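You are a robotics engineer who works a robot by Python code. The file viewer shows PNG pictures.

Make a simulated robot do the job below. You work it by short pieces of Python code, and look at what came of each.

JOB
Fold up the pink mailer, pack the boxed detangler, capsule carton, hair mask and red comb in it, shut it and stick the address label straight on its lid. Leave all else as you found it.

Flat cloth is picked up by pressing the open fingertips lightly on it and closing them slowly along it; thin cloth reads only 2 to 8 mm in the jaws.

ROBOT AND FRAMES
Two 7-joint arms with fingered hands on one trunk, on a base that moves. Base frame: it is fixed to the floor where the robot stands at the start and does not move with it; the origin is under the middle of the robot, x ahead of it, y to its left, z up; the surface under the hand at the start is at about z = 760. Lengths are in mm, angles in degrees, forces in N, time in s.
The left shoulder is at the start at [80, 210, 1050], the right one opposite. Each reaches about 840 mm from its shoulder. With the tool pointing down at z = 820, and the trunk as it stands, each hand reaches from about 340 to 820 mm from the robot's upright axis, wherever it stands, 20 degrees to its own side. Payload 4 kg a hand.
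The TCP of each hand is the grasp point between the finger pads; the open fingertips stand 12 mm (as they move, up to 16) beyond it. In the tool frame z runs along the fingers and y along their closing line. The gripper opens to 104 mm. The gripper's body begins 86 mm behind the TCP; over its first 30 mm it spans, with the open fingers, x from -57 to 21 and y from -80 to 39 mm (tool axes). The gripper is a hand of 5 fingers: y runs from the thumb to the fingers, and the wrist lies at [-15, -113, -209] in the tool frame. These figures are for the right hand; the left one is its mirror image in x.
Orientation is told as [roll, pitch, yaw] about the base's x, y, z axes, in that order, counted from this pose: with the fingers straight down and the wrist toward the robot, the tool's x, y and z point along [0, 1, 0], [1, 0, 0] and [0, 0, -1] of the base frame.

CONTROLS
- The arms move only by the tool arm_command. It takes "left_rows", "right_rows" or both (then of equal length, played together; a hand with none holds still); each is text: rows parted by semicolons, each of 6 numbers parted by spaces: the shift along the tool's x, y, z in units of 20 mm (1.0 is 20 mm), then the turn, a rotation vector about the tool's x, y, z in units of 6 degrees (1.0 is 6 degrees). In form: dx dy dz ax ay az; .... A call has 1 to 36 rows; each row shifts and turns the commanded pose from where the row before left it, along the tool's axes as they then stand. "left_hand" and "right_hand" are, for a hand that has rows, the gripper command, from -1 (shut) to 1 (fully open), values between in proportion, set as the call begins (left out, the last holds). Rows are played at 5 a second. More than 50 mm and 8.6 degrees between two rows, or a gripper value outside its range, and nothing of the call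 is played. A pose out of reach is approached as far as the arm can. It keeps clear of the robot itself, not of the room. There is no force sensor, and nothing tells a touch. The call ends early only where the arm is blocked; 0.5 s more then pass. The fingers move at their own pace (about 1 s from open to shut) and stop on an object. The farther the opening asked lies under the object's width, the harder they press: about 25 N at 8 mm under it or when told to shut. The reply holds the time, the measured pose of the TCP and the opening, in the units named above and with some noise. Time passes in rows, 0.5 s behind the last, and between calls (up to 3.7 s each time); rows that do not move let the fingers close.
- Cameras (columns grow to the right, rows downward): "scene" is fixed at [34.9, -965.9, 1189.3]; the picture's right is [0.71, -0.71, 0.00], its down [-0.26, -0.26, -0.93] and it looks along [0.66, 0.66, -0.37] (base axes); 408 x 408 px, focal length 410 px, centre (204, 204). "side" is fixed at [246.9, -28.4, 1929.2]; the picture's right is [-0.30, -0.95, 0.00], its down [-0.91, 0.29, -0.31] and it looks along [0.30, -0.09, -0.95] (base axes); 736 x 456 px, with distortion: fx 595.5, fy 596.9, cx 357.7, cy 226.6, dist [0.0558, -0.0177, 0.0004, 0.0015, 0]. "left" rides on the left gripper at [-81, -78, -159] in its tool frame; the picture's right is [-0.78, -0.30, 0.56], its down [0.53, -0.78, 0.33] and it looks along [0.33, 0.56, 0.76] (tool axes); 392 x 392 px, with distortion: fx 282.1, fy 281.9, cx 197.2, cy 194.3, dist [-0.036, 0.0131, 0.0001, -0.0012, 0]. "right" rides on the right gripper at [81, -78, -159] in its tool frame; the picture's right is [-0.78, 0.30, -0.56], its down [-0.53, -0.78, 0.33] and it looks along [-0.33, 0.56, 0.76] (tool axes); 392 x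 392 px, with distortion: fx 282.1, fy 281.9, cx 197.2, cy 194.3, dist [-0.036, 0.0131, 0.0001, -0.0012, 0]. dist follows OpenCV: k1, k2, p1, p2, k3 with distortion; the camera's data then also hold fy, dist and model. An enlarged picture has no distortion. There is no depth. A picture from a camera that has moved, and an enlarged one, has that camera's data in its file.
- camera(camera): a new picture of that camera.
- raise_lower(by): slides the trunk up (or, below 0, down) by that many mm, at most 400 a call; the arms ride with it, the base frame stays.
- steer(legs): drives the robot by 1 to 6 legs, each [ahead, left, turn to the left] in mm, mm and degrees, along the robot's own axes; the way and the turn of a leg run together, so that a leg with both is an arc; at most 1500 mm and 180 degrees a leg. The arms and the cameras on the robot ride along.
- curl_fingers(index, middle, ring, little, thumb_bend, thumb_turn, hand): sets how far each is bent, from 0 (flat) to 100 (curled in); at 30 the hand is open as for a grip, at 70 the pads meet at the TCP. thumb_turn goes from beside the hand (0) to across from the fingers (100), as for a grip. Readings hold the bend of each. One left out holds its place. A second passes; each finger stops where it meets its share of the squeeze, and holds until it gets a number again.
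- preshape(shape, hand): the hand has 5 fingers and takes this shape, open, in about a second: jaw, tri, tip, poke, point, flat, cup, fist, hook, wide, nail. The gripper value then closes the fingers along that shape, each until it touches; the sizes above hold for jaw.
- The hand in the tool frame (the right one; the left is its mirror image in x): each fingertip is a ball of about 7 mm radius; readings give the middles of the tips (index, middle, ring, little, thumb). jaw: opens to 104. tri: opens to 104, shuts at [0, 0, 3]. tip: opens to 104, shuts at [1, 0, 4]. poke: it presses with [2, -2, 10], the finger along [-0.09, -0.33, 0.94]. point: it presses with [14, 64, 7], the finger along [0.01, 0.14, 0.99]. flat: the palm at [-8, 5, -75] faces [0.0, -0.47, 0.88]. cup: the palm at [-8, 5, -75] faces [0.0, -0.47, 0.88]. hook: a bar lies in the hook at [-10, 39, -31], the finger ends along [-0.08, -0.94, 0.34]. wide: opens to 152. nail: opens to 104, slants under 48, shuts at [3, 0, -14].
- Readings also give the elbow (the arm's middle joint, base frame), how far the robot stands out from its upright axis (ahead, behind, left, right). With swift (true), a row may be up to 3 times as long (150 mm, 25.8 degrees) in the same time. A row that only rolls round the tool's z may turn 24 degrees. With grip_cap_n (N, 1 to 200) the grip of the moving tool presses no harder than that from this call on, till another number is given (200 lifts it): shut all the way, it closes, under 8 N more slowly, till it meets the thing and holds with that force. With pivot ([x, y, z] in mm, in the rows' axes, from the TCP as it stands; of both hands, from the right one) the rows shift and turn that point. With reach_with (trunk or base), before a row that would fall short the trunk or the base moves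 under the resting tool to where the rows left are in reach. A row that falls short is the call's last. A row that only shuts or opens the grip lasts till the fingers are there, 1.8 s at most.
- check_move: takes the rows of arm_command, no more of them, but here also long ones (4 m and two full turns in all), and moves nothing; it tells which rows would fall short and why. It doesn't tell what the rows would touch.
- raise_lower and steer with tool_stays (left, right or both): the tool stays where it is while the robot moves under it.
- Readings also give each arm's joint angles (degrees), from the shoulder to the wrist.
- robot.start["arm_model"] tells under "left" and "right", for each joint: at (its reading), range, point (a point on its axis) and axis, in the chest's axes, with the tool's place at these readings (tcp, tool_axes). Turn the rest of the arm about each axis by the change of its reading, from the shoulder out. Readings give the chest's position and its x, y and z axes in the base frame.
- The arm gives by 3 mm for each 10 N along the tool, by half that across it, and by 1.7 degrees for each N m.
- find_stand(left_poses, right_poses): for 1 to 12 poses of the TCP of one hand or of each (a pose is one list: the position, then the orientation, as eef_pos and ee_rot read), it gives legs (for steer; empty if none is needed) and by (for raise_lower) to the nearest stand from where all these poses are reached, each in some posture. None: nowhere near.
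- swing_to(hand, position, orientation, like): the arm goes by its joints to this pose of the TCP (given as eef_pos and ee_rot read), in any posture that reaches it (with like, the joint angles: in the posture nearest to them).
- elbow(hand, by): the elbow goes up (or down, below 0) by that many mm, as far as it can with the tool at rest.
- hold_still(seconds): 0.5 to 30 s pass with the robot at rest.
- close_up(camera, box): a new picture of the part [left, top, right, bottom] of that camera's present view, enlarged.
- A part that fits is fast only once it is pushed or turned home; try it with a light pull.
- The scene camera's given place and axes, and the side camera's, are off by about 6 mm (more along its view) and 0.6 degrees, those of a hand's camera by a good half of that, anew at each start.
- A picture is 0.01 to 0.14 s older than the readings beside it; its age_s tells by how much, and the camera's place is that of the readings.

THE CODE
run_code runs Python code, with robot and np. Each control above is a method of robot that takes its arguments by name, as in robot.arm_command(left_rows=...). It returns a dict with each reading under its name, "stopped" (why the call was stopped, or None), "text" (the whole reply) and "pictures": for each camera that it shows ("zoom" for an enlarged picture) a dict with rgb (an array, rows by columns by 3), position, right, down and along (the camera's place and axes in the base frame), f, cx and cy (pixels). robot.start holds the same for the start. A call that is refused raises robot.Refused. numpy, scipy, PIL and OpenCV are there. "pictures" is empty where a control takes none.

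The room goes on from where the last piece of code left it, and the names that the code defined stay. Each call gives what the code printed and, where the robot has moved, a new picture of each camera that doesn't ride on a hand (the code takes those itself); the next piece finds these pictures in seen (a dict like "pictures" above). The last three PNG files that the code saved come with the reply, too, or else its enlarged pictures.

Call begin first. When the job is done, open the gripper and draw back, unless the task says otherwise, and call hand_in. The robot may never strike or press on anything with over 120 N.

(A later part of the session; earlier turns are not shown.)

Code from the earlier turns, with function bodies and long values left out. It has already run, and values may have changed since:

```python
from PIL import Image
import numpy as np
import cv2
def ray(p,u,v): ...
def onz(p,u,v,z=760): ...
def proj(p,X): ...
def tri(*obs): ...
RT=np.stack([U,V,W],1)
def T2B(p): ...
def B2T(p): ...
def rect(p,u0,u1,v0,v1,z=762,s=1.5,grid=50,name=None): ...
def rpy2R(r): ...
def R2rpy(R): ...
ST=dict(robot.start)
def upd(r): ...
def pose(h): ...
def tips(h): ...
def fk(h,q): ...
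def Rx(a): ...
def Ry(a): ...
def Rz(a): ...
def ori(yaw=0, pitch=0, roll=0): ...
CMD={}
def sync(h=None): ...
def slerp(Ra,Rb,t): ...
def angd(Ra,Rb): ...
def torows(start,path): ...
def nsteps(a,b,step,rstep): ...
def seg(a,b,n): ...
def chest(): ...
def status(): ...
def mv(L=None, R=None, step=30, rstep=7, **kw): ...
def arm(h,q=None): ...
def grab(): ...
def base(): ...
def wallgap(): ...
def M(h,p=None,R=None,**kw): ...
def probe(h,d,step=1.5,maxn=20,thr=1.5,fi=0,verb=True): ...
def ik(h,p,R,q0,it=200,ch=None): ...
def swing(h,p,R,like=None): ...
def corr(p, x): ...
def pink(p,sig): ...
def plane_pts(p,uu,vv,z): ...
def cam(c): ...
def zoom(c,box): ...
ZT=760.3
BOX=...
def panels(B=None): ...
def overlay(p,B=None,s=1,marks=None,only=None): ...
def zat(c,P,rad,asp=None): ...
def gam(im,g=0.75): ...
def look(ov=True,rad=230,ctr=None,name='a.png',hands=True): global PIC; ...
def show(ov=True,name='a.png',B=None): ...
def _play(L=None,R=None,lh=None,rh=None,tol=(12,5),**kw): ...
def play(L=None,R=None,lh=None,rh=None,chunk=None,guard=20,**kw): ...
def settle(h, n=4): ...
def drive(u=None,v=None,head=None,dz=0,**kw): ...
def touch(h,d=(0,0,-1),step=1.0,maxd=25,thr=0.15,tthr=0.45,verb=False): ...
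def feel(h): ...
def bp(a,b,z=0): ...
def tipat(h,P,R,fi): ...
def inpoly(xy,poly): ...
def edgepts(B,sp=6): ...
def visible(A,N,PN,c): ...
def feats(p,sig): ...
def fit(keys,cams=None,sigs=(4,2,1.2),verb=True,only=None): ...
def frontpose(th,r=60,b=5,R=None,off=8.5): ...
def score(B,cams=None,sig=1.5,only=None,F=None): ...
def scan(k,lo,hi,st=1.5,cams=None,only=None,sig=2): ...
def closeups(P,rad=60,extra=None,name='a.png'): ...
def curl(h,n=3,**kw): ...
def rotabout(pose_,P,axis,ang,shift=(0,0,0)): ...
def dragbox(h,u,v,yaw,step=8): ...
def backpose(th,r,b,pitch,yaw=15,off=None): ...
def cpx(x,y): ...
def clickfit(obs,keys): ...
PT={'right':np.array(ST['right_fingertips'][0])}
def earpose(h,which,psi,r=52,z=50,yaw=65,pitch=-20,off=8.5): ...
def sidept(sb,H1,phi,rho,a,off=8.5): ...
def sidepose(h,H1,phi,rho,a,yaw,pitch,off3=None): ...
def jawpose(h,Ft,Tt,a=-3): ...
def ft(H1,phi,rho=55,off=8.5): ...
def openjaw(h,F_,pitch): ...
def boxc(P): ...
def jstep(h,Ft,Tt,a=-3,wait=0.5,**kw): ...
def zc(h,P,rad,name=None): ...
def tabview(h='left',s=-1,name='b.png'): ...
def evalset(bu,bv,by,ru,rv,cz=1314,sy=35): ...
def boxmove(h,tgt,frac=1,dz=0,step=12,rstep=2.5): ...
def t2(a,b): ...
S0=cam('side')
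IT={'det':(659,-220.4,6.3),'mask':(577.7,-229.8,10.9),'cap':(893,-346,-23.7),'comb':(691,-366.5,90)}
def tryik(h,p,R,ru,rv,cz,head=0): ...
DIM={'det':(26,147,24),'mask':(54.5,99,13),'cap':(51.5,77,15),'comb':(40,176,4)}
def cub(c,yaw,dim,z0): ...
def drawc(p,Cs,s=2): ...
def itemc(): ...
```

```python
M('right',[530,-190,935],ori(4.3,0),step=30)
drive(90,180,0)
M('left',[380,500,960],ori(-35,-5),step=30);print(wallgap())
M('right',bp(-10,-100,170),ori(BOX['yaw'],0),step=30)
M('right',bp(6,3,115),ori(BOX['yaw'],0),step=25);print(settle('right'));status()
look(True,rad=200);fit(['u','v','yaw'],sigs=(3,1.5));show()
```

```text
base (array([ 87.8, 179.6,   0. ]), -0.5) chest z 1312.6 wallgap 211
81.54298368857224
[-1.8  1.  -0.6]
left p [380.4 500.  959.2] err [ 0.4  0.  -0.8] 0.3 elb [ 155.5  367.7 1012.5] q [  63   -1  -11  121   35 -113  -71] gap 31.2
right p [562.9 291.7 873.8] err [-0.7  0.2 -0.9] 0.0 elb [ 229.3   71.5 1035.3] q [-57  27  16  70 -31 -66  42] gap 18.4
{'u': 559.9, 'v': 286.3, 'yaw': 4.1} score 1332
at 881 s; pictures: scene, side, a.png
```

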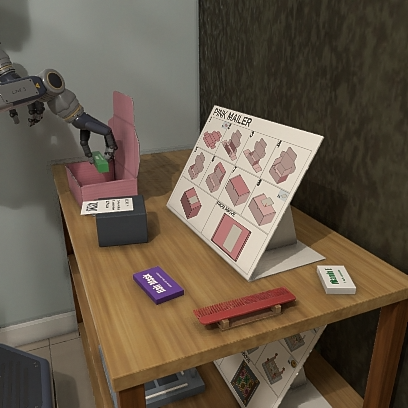

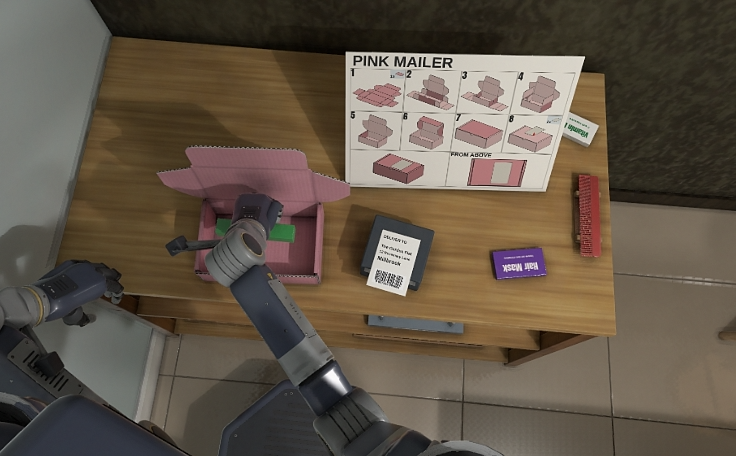

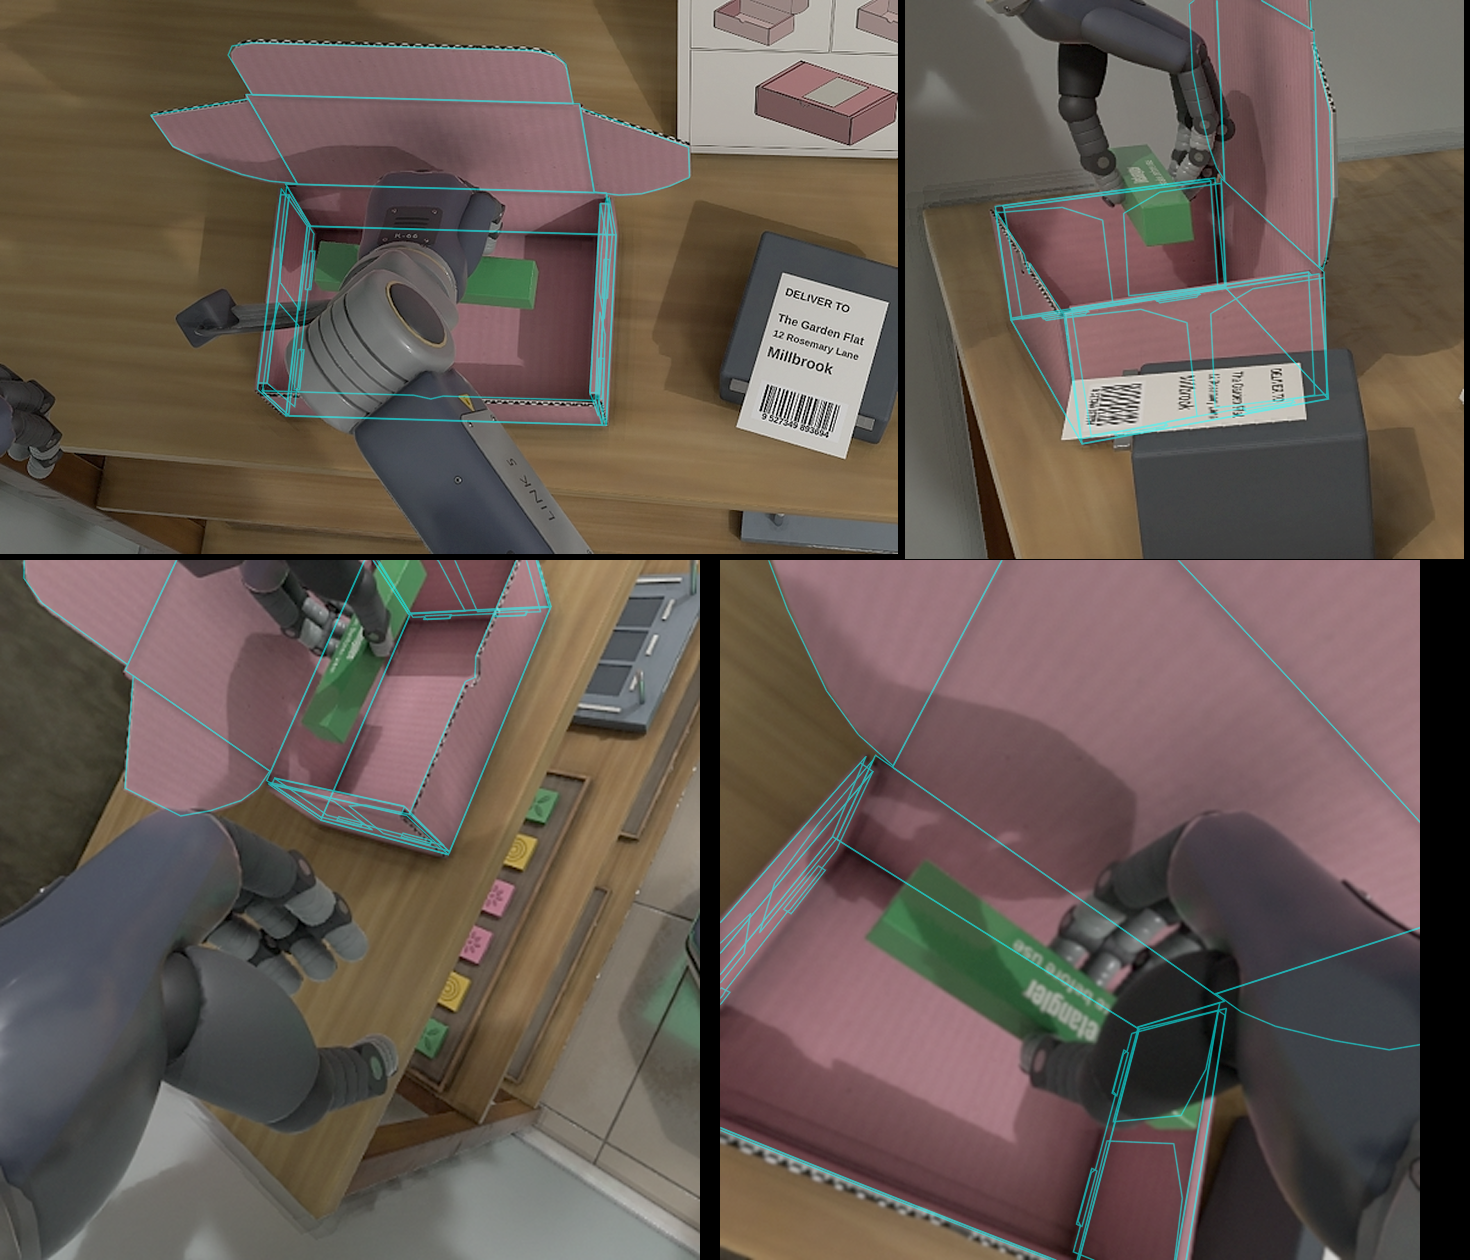

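```python
Rb=ori(BOX['yaw'],0)
M('right',bp(16,3,40),Rb,step=20);M('right',bp(17,3,18),Rb,step=6);print(feel('right'))
M('right',rh=-0.3);upd(robot.hold_still(seconds=0.5))
M('right',bp(15,3,50),Rb,step=10)
M('right',bp(-14,8,50),Rb,step=10,rh=-0.95);upd(robot.hold_still(seconds=0.5))
look(True,rad=170);show(False)
```

```text
right dp [-0.6  0.1  3. ] drot [0.08, 0.31, -0.23]
at 888 s; pictures: scene, side, a.png
```

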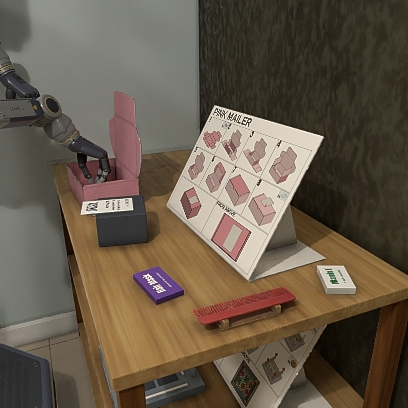

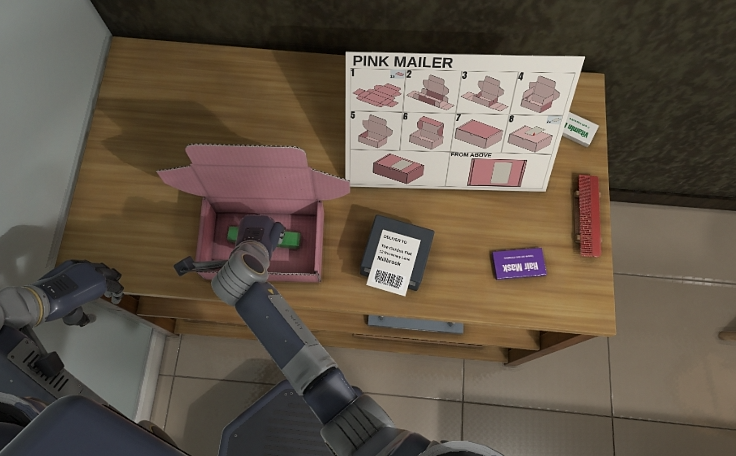

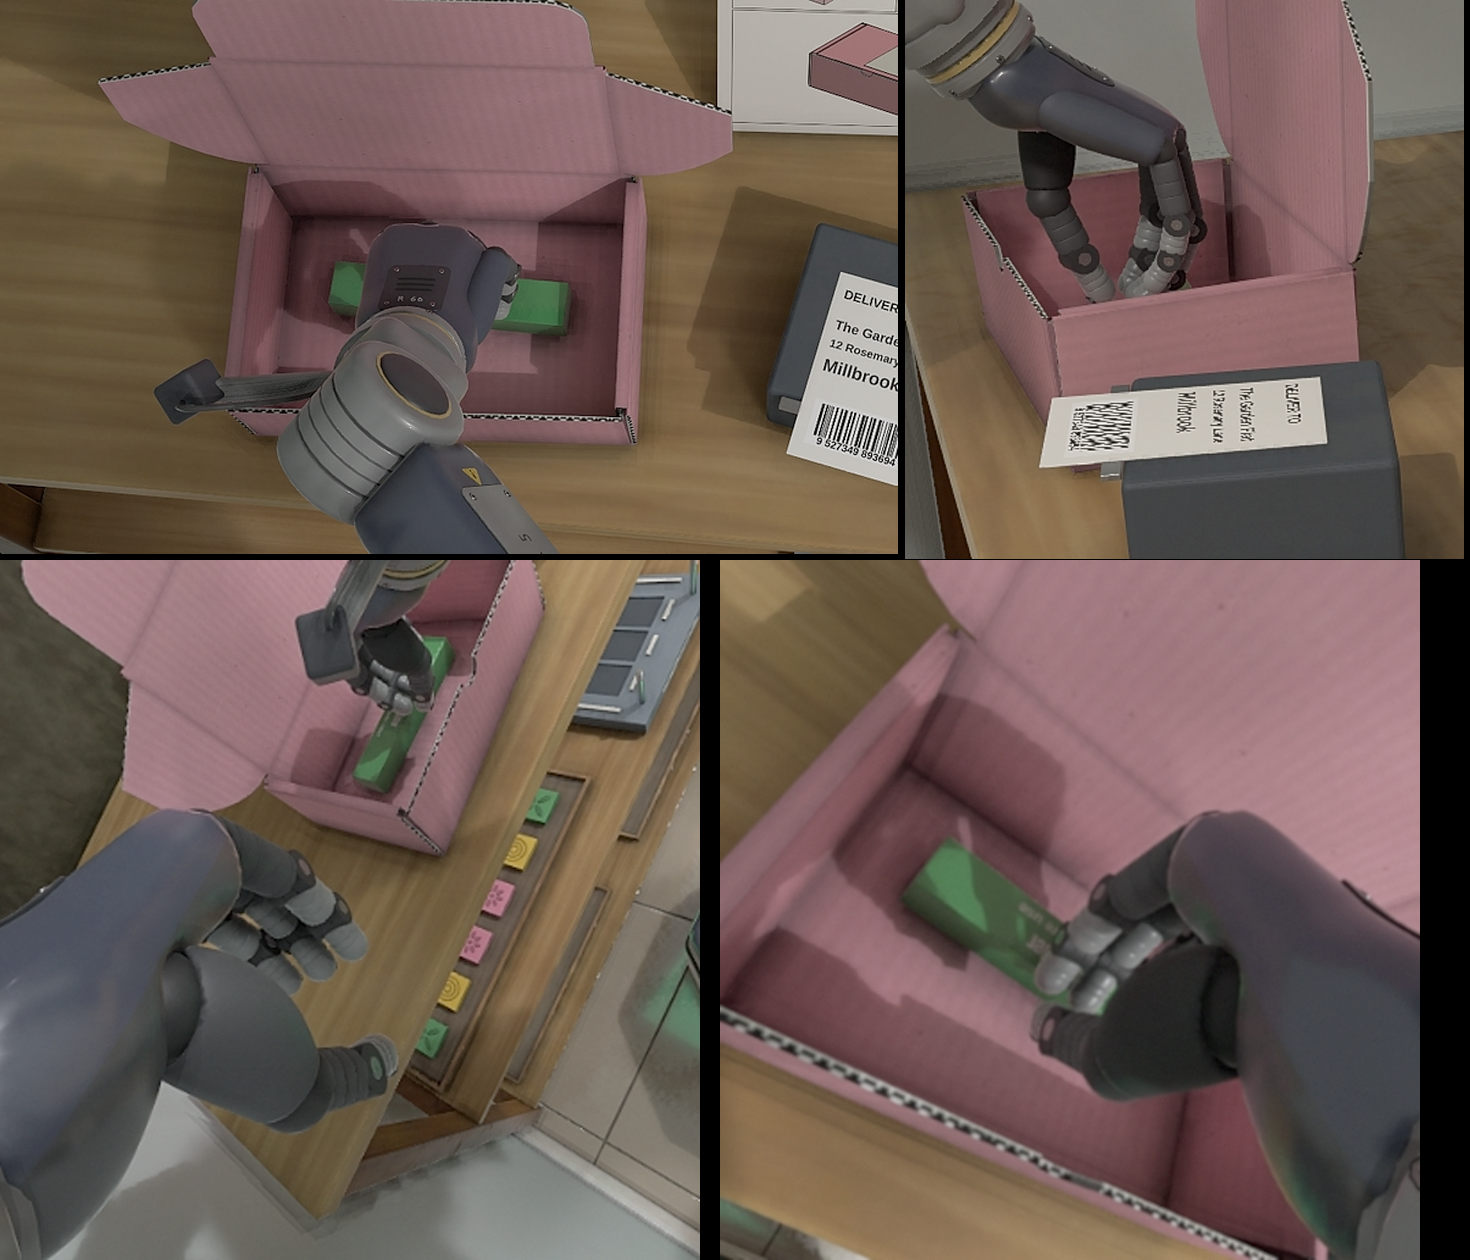

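```python
fit(['u','v','yaw'],sigs=(3,1.5));fit(['B','lid'],sigs=(2,1.2))
def pk(X,Y,z):
    c,u,v=cpx(X,Y);return np.round(boxc(B2T(onz(PIC[c],u,v,ZT+z))),1)
print([pk(*x,27) for x in [(333,263),(331,298),(570,282),(566,319),(949,838),(903,893)]])
```

```text
{'u': 563.4, 'v': 286.5, 'yaw': 4.3} score 1265
{'B': 87.6, 'lid': -0.2} score 1189
[array([30.8, 73.4, 27. ]), array([ 8.2, 72.5, 27. ]), array([ 22.5, -73.4,  27. ]), array([ -1.3, -72.3,  27. ]), array([31.5, 72.3, 27. ]), array([-1.7, 76.2, 27. ])]
at 888 s; pictures: none, as the robot has not moved
```

```python
Y=BOX['yaw']
M('right',bp(-22,8,48),ori(Y,-14),step=10);M('right',bp(-21,8,20),ori(Y,-14),step=6);print(feel('right'))
M('right',bp(-5,8,19),ori(Y,-6),step=5,rstep=2);M('right',bp(17,8,18),ori(Y,2),step=5,rstep=2);print(feel('right'))
M('right',bp(0,8,24),ori(Y,0),step=10);M('right',bp(-10,0,125),ori(Y,0),step=25)
M('right',[470,40,950],ori(20,0),step=30)
look(True,rad=170);fit(['u','v','yaw'],sigs=(3,1.5));show(False)
```

```text
right dp [ 3.5  0.9 10.6] drot [-0.13, -0.91, -0.1]
right dp [-0.2  1.4  8. ] drot [0.35, -0.68, 0.07]
{'u': 598.4, 'v': 289.1, 'yaw': 4.9} score 1282
at 899 s; pictures: scene, side, a.png
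```

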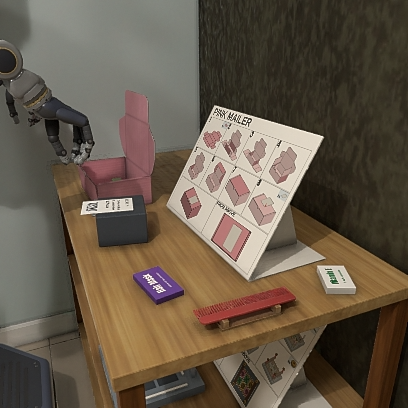

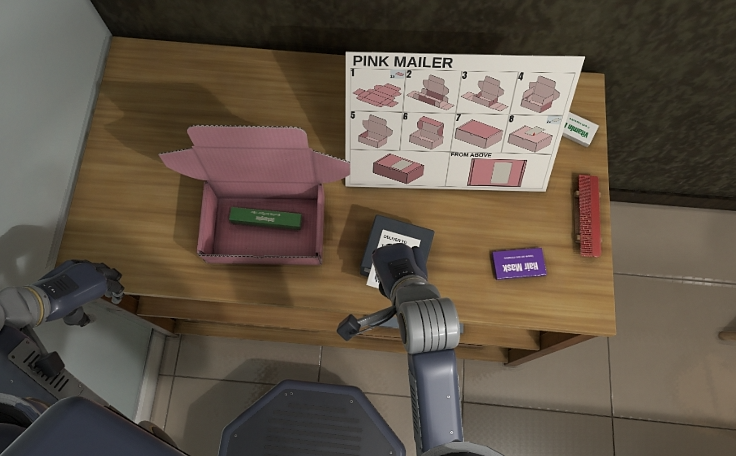

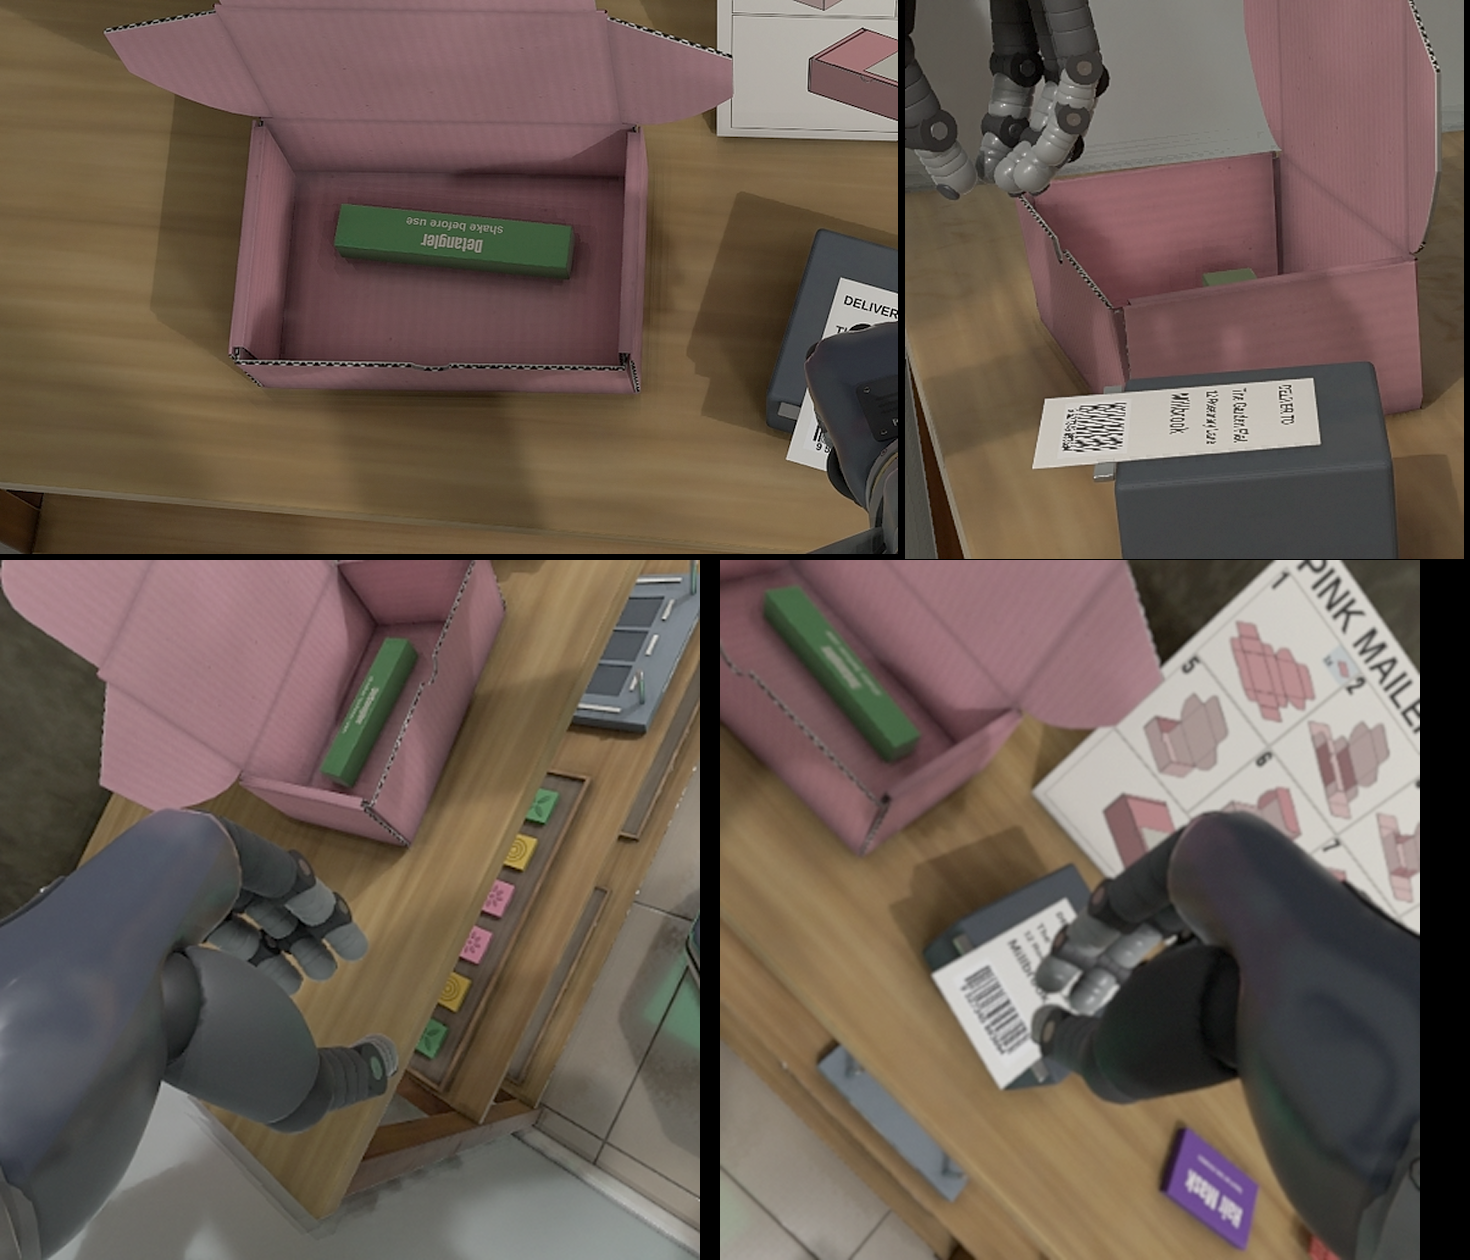

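```python
def wallpose(h,z=54,a=-8,x=5): return jawpose(h,(x+12,z),(x-12,z),a=a)[0]
ps=wallpose('left',125,a=-12)
M('left',[470,470,940],ori(-65,0),step=30,lh=-0.3);print(wallgap())
M('left',ps[0],ps[1],step=25);print(settle('left'),wallgap())
ps=wallpose('left',54,a=-12);M('left',ps[0],ps[1],step=15)
M('left',lh=-1,grip_cap_n=200);upd(robot.hold_still(seconds=0.8));print(ST['left_finger_gap'],feel('left'))
upd(robot.preshape(shape='point',hand='right'));curl('right',n=4,index=0)
look(True,rad=200);fit(['u','v','yaw'],sigs=(4,2,1.2));show()
```

```text
70.99929681456354
[-0.3  0.7  0.9] 136.3859439923773
3.1 left dp [ 1.1  0.6 -1.4] drot [0.19, 0.12, -0.28]
right [0.0, 100.0, 100.0, 100.0, 98.0, 87.0] [[12.2, 96.5, -24.1], [-8.1, -6.8, -56.7], [-24.2, -11.2, -61.9], [-37.8, -8.8, -67.1], [17.8, 31.3, -27.5]]
{'u': 607.8, 'v': 291.0, 'yaw': 9.6} score 1195
at 918 s; pictures: scene, side, a.png
```

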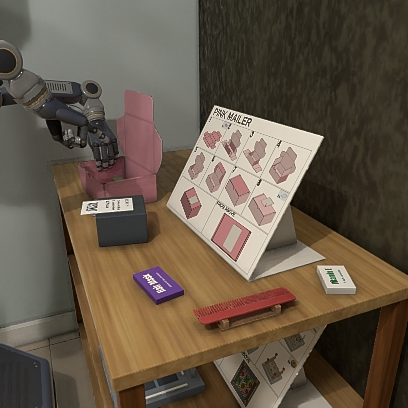

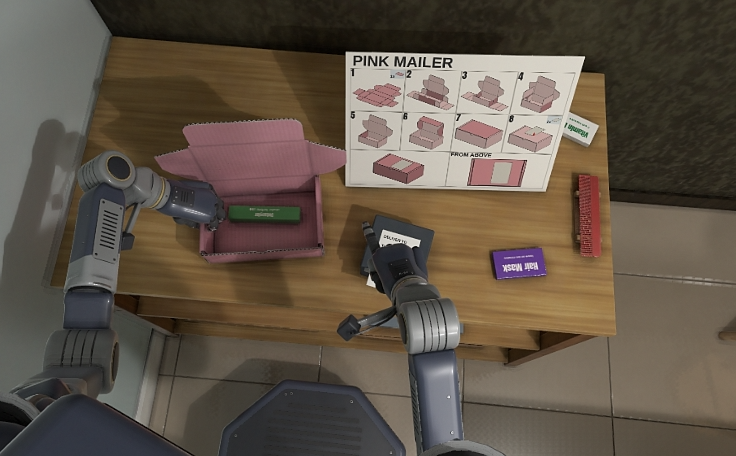

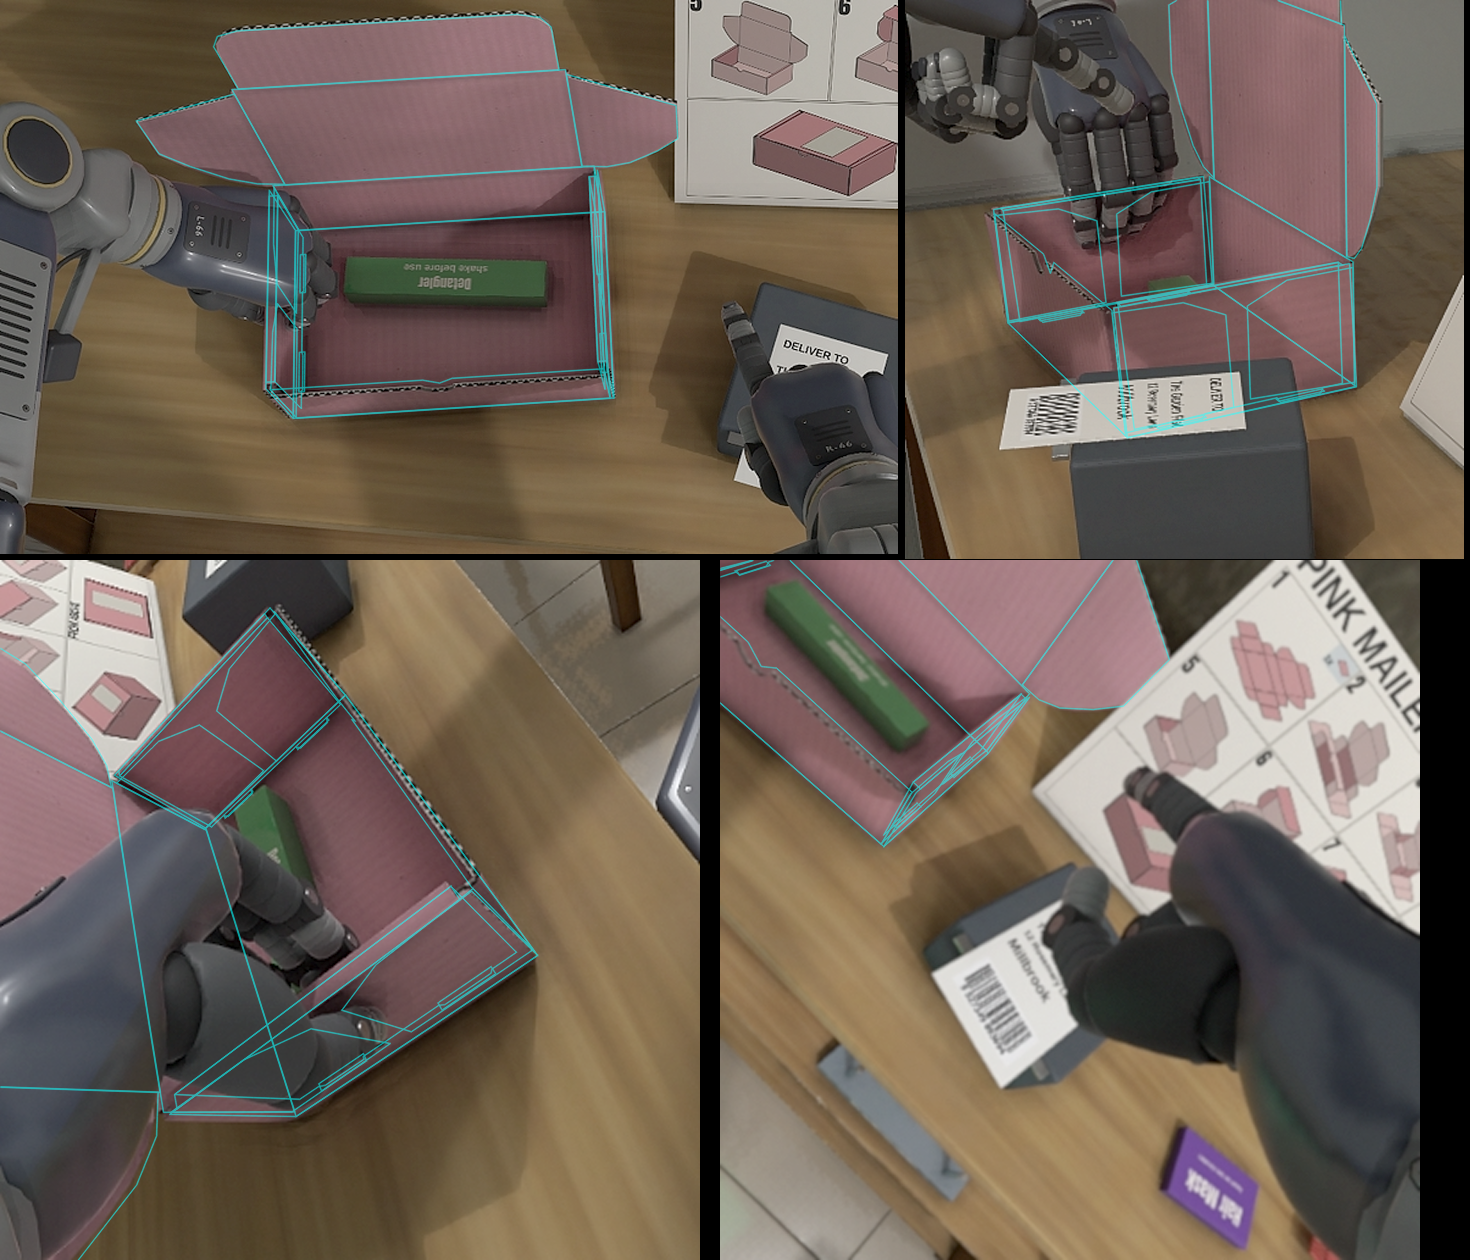

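```python
boxmove('left',(555,287,0),1)
PT['right']=np.array(ST['right_fingertips'][0])
Rp=ori(20,-42)
mv(R=tipat('right',[540,150,930],ori(20,-25),PT['right']),step=30)
mv(R=tipat('right',bp(-8,-8,110),Rp,PT['right']),step=25);print(settle('right'));status()
look(True,rad=200);fit(['u','v','yaw'],sigs=(4,2,1.2));fit(['F','B','lid'],sigs=(2,1.2));show()
```

```text
[ 0.2 -0.9 -0.2]
left p [543.5 398.4 818.4] err [ 0.8  0.5 -0.7] 0.3 elb [ 269.6  468.2 1042.4] q [  35   28  -30   59   50  -94 -104] gap 2.8
right p [469.2 237.  916.9] err [0.4 0.4 0.1] 0.0 elb [ 271.8  102.1 1063.2] q [ -51   38   22   68  -13 -108   10] gap 50.7
{'u': 557.6, 'v': 287.5, 'yaw': 1.9} score 1148
{'F': 88.1, 'B': 87.7, 'lid': -0.6} score 1193
at 925 s; pictures: scene, side, a.png
```

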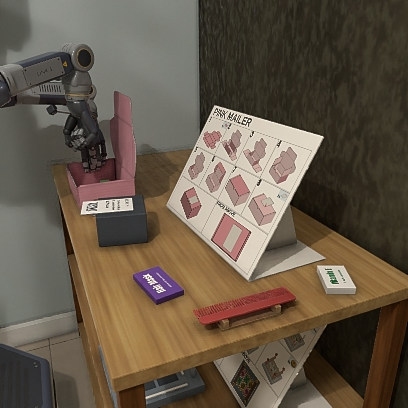

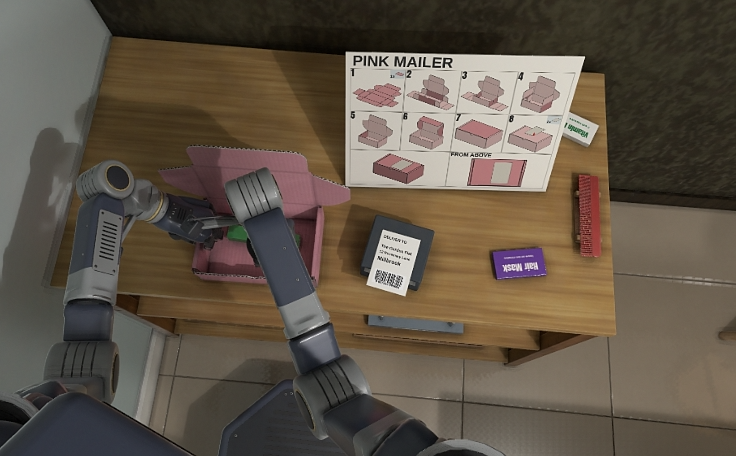

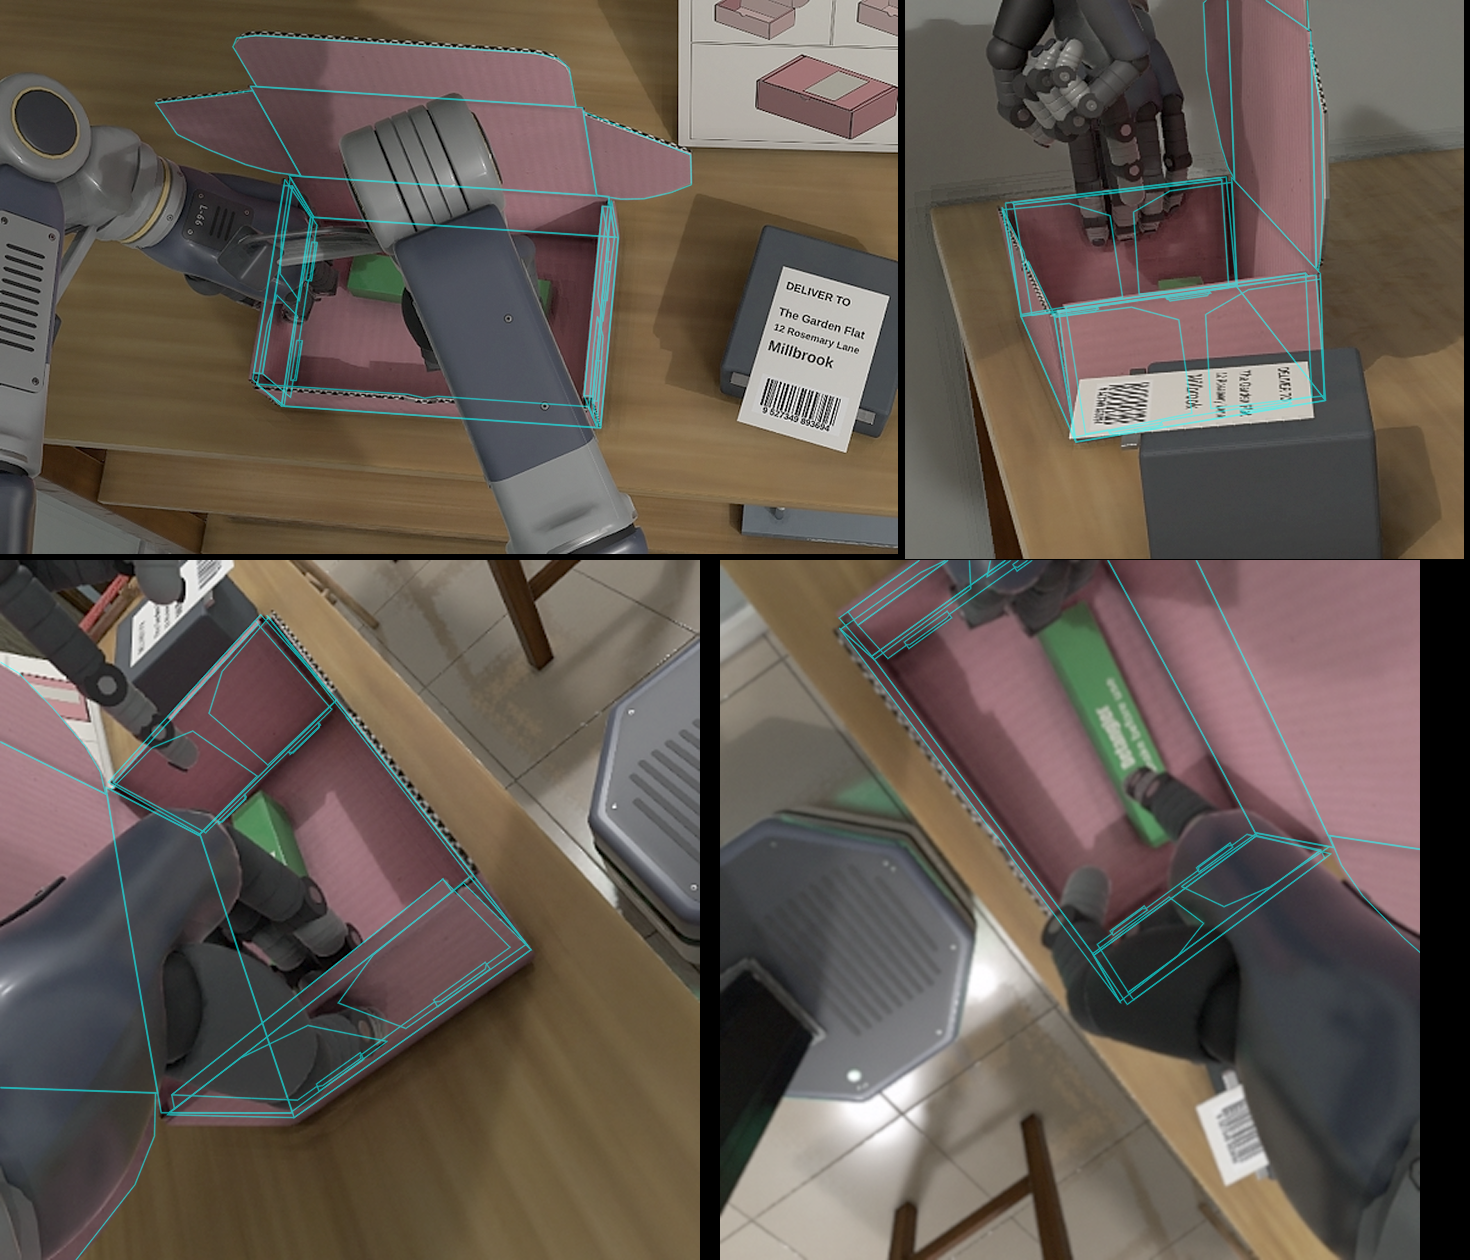

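```python
print([pk(*x,27) for x in [(1088,603),(1043,625),(1150,847),(352,254),(350,286),(552,283),(549,312)]])
for x in [(1033,1120),(905,1208),(540,665)]:
    c,u,v=cpx(*x);print('stool',B2T(onz(PIC[c],u,v,0)))
Rp=ori(20,-42)
mv(R=tipat('right',bp(-5,-6,50),Rp,PT['right']),step=15);print(feel('right'))
mv(R=tipat('right',bp(-5,-6,30),Rp,PT['right']),step=6);print(feel('right'))
mv(R=tipat('right',bp(-5,-6,19),Rp,PT['right']),step=4);print(feel('right'))
look(True,rad=170);show(False)
```

```text
[array([40.3, 69.6, 27. ]), array([12.7, 73.7, 27. ]), array([ -2.6, -66. ,  27. ]), array([37.2, 73.8, 27. ]), array([13. , 71.9, 27. ]), array([ 25.5, -73.3,  27. ]), array([  3.6, -73.3,  27. ])]
stool [ 116.5 -488.4    0. ]
stool [-286.5 -490.4    0. ]
stool [ 113.7 -479.5   -0. ]
right dp [-0.1  0.4  1.2] drot [0.18, 0.17, -0.3]
right dp [-0.7  0.6  1.5] drot [0.14, 0.26, -0.0]
right dp [ 0.9 -0.1  0.3] drot [0.14, 0.26, -0.1]
at 929 s; pictures: scene, side, a.png
```

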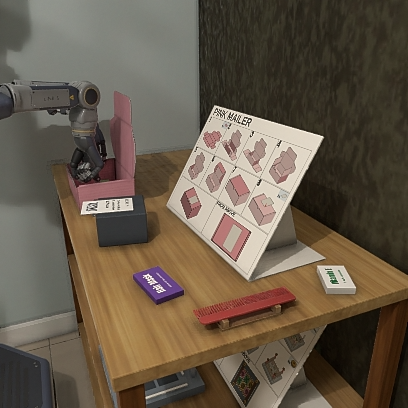

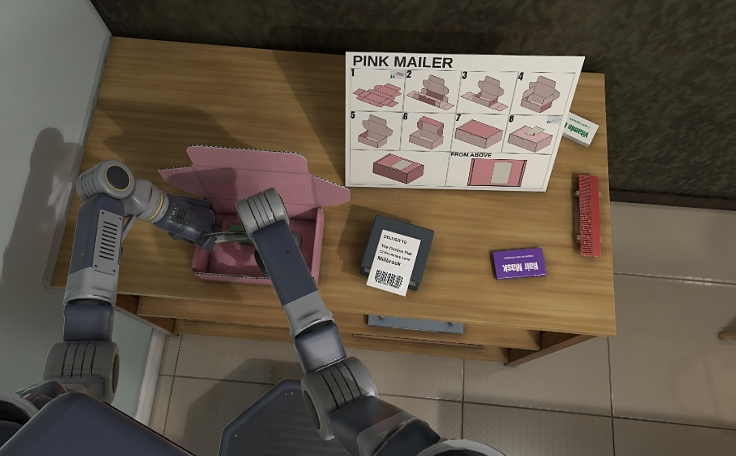

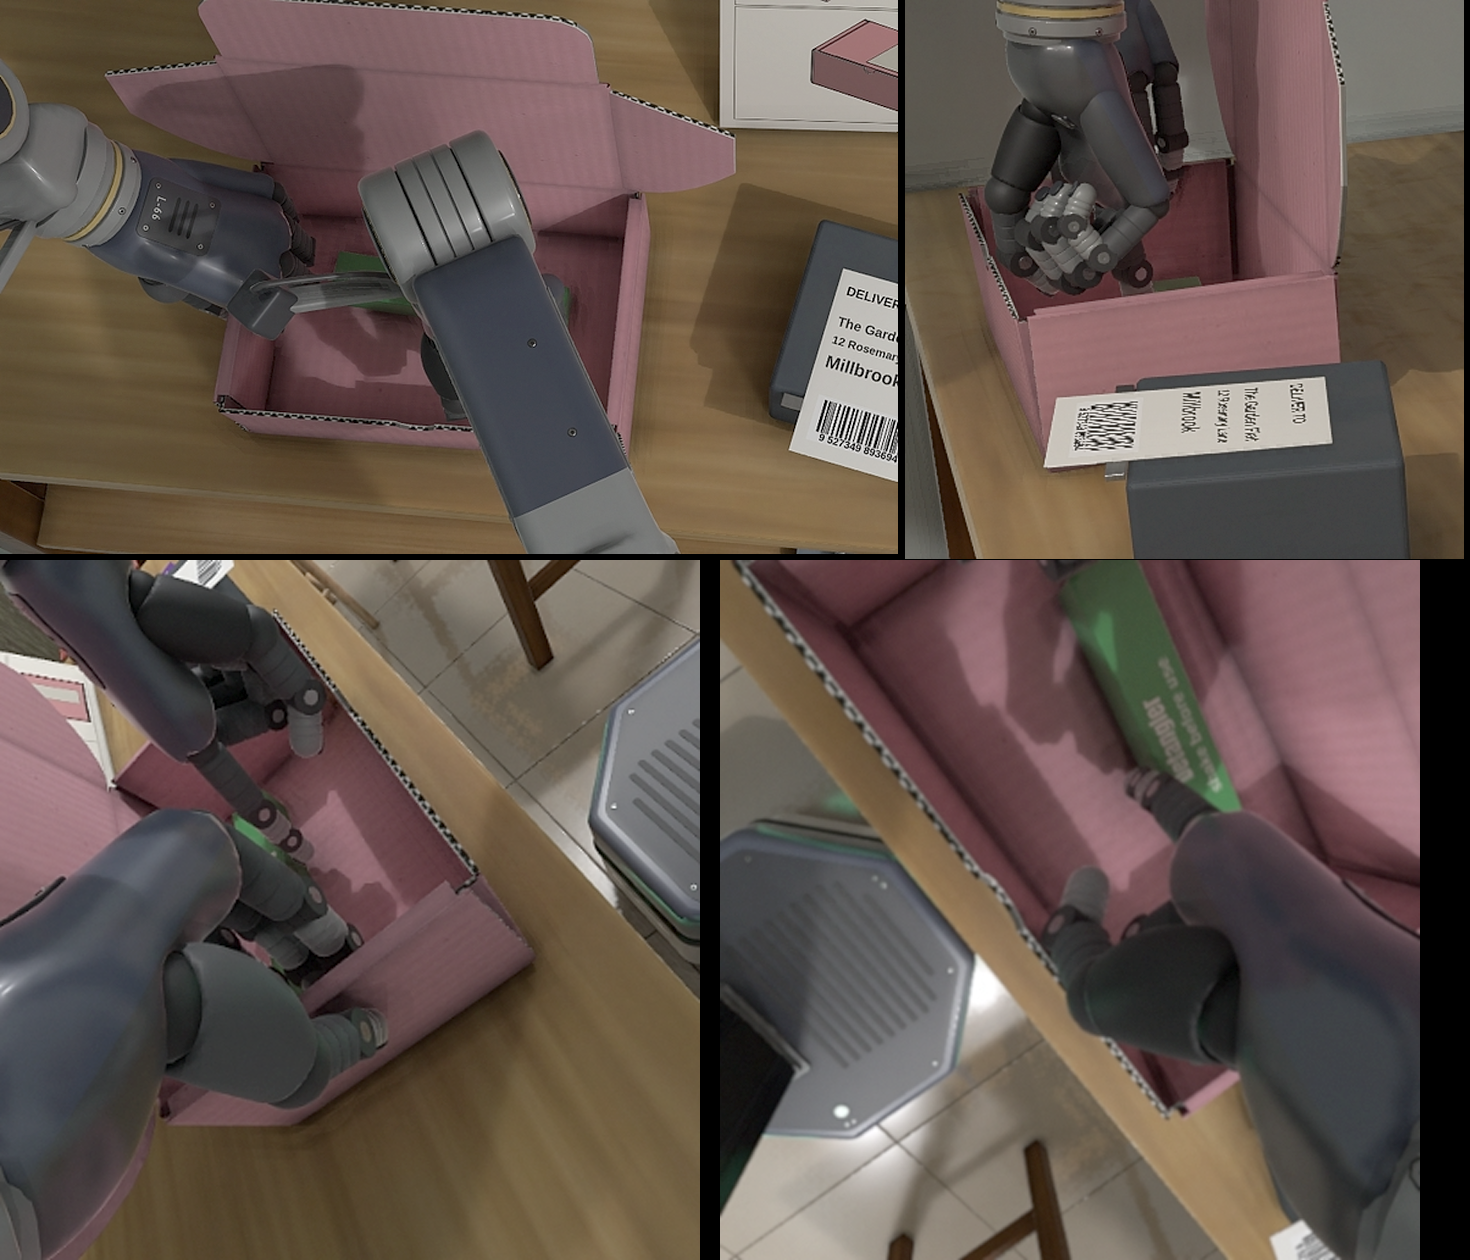

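```python
mv(R=tipat('right',bp(10,-6,16),Rp,PT['right']),step=5);mv(R=tipat('right',bp(37,-6,15),ori(20,-38),PT['right']),step=5);print(feel('right'),feel('left'))
mv(R=tipat('right',bp(22,-6,25),ori(20,-38),PT['right']),step=10)
mv(R=tipat('right',bp(10,-10,130),ori(20,-35),PT['right']),step=25)
M('right',[440,20,980],ori(0,-10),step=30)
look(True,rad=170);fit(['u','v','yaw'],sigs=(4,2,1.2));fit(['F','B','lid'],sigs=(2,1.2));show(False)
```

```text
right dp [-0.1 -0.3  0.8] drot [-0.1, 0.28, 0.1] left dp [ 1.   0.5 -0.4] drot [-0.09, 0.11, 0.04]
{'u': 558.1, 'v': 287.7, 'yaw': 2.1} score 1096
{'F': 88.0, 'B': 87.7, 'lid': -0.6} score 1098
at 936 s; pictures: scene, side, a.png
```

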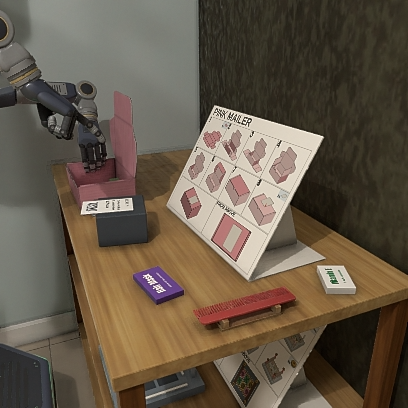

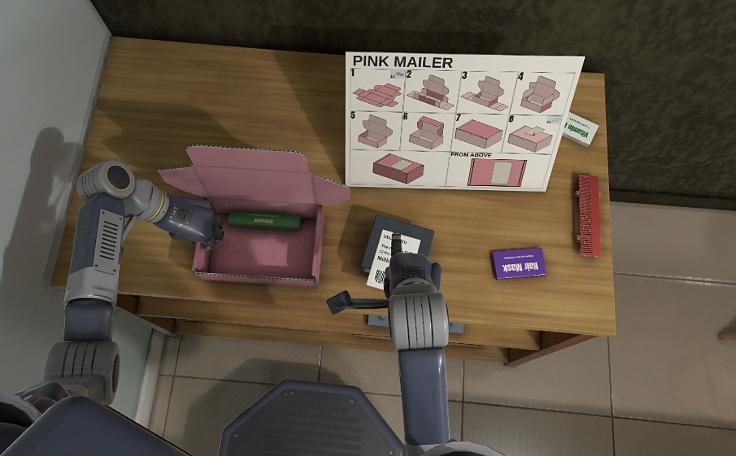

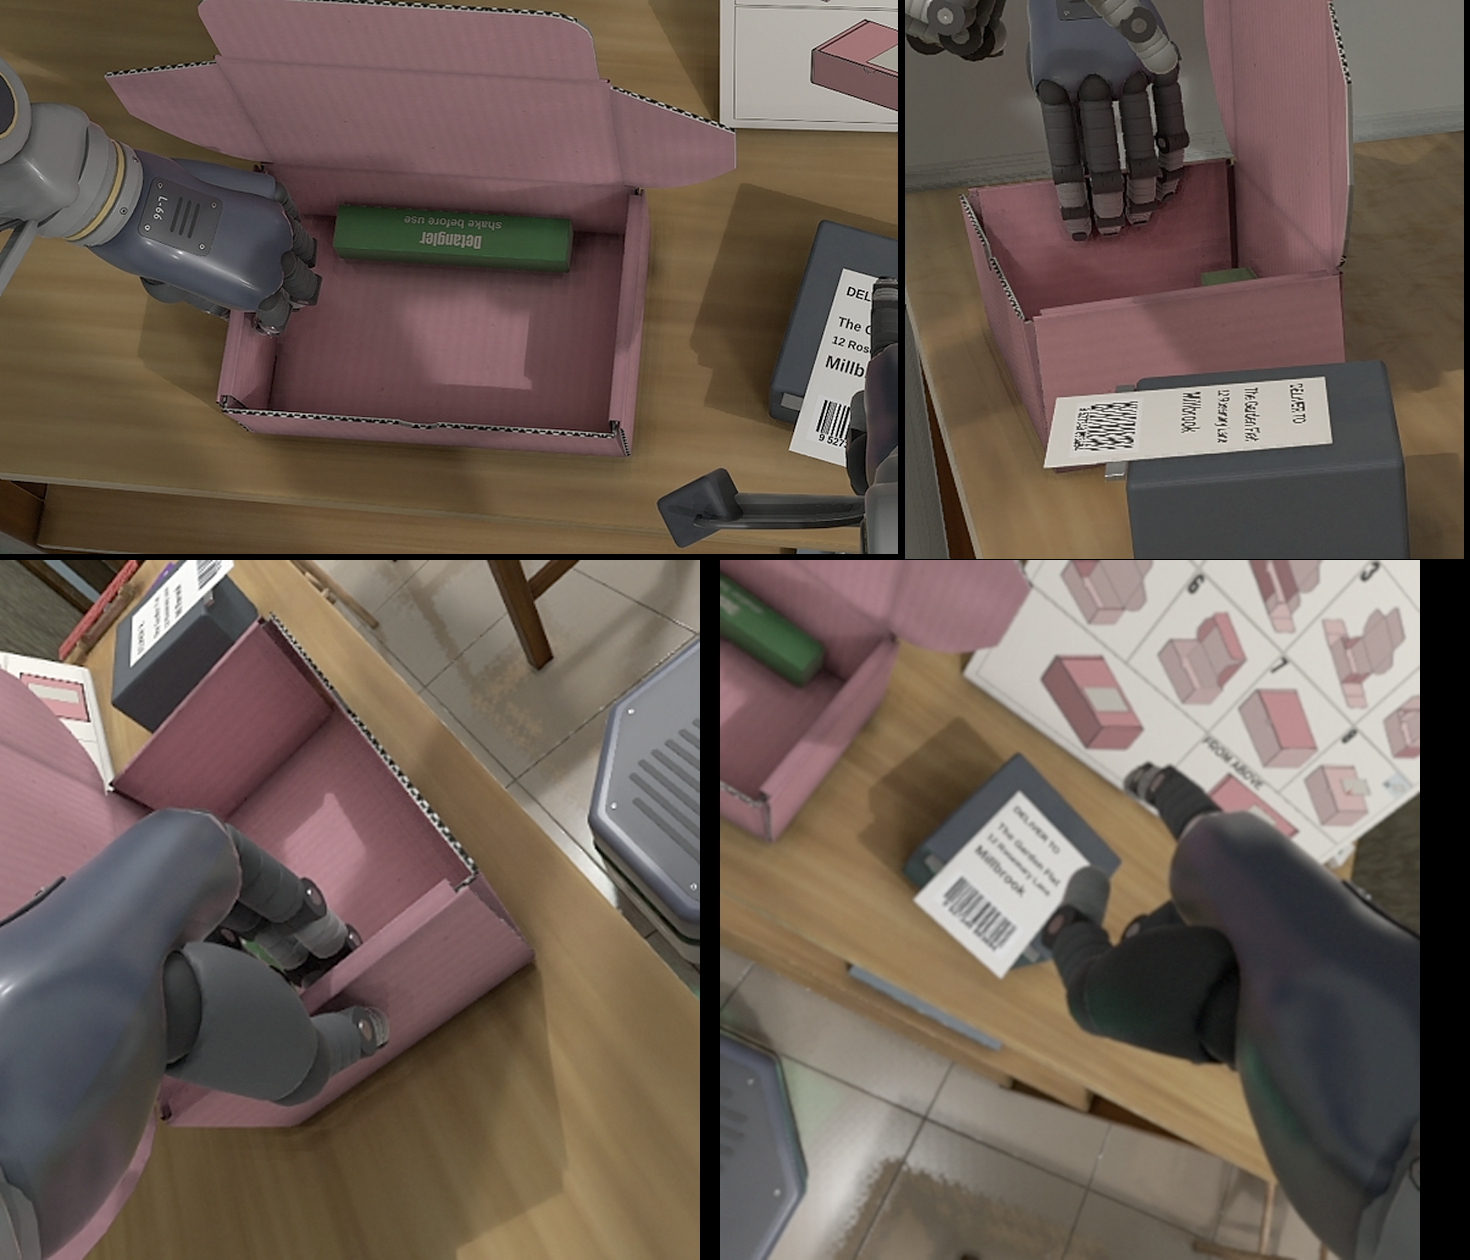

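```python
M('left',lh=-0.3);upd(robot.hold_still(seconds=0.5))
M('left',CMD['left'][0]+[-3,0,70],step=15)
M('left',[420,420,950],ori(-45,-5),step=30)
M('left',[390,390,970],ori(-15,-5),step=30)
upd(robot.preshape(shape='jaw',hand='right'))
M('right',[430,-130,1020],ori(-75,10),step=30,rh=-0.8)
P1=cam('right');status()
M('right',[400,-130,1020],ori(-100,10),step=30)
P2=cam('right')
Image.fromarray(np.hstack([cv2.resize(gam(p['rgb']),(760,760),interpolation=cv2.INTER_CUBIC) for p in (P1,P2)])).save('a.png')
```

```text
left p [390.6 388.4 970.3] err [ 0.6 -1.6  0.3] 0.3 elb [  75.5  284.8 1043.9] q [ 51 -24 -26 136  12 -91 -41] gap 34.5
right p [ 430.9 -130.4 1021.6] err [ 0.9 -0.4  1.6] 0.2 elb [ 151.6  -36.  1014. ] q [ -39    1   28  126  -52 -112   59] gap 8.2
at 950 s; pictures: scene, side, a.png
```

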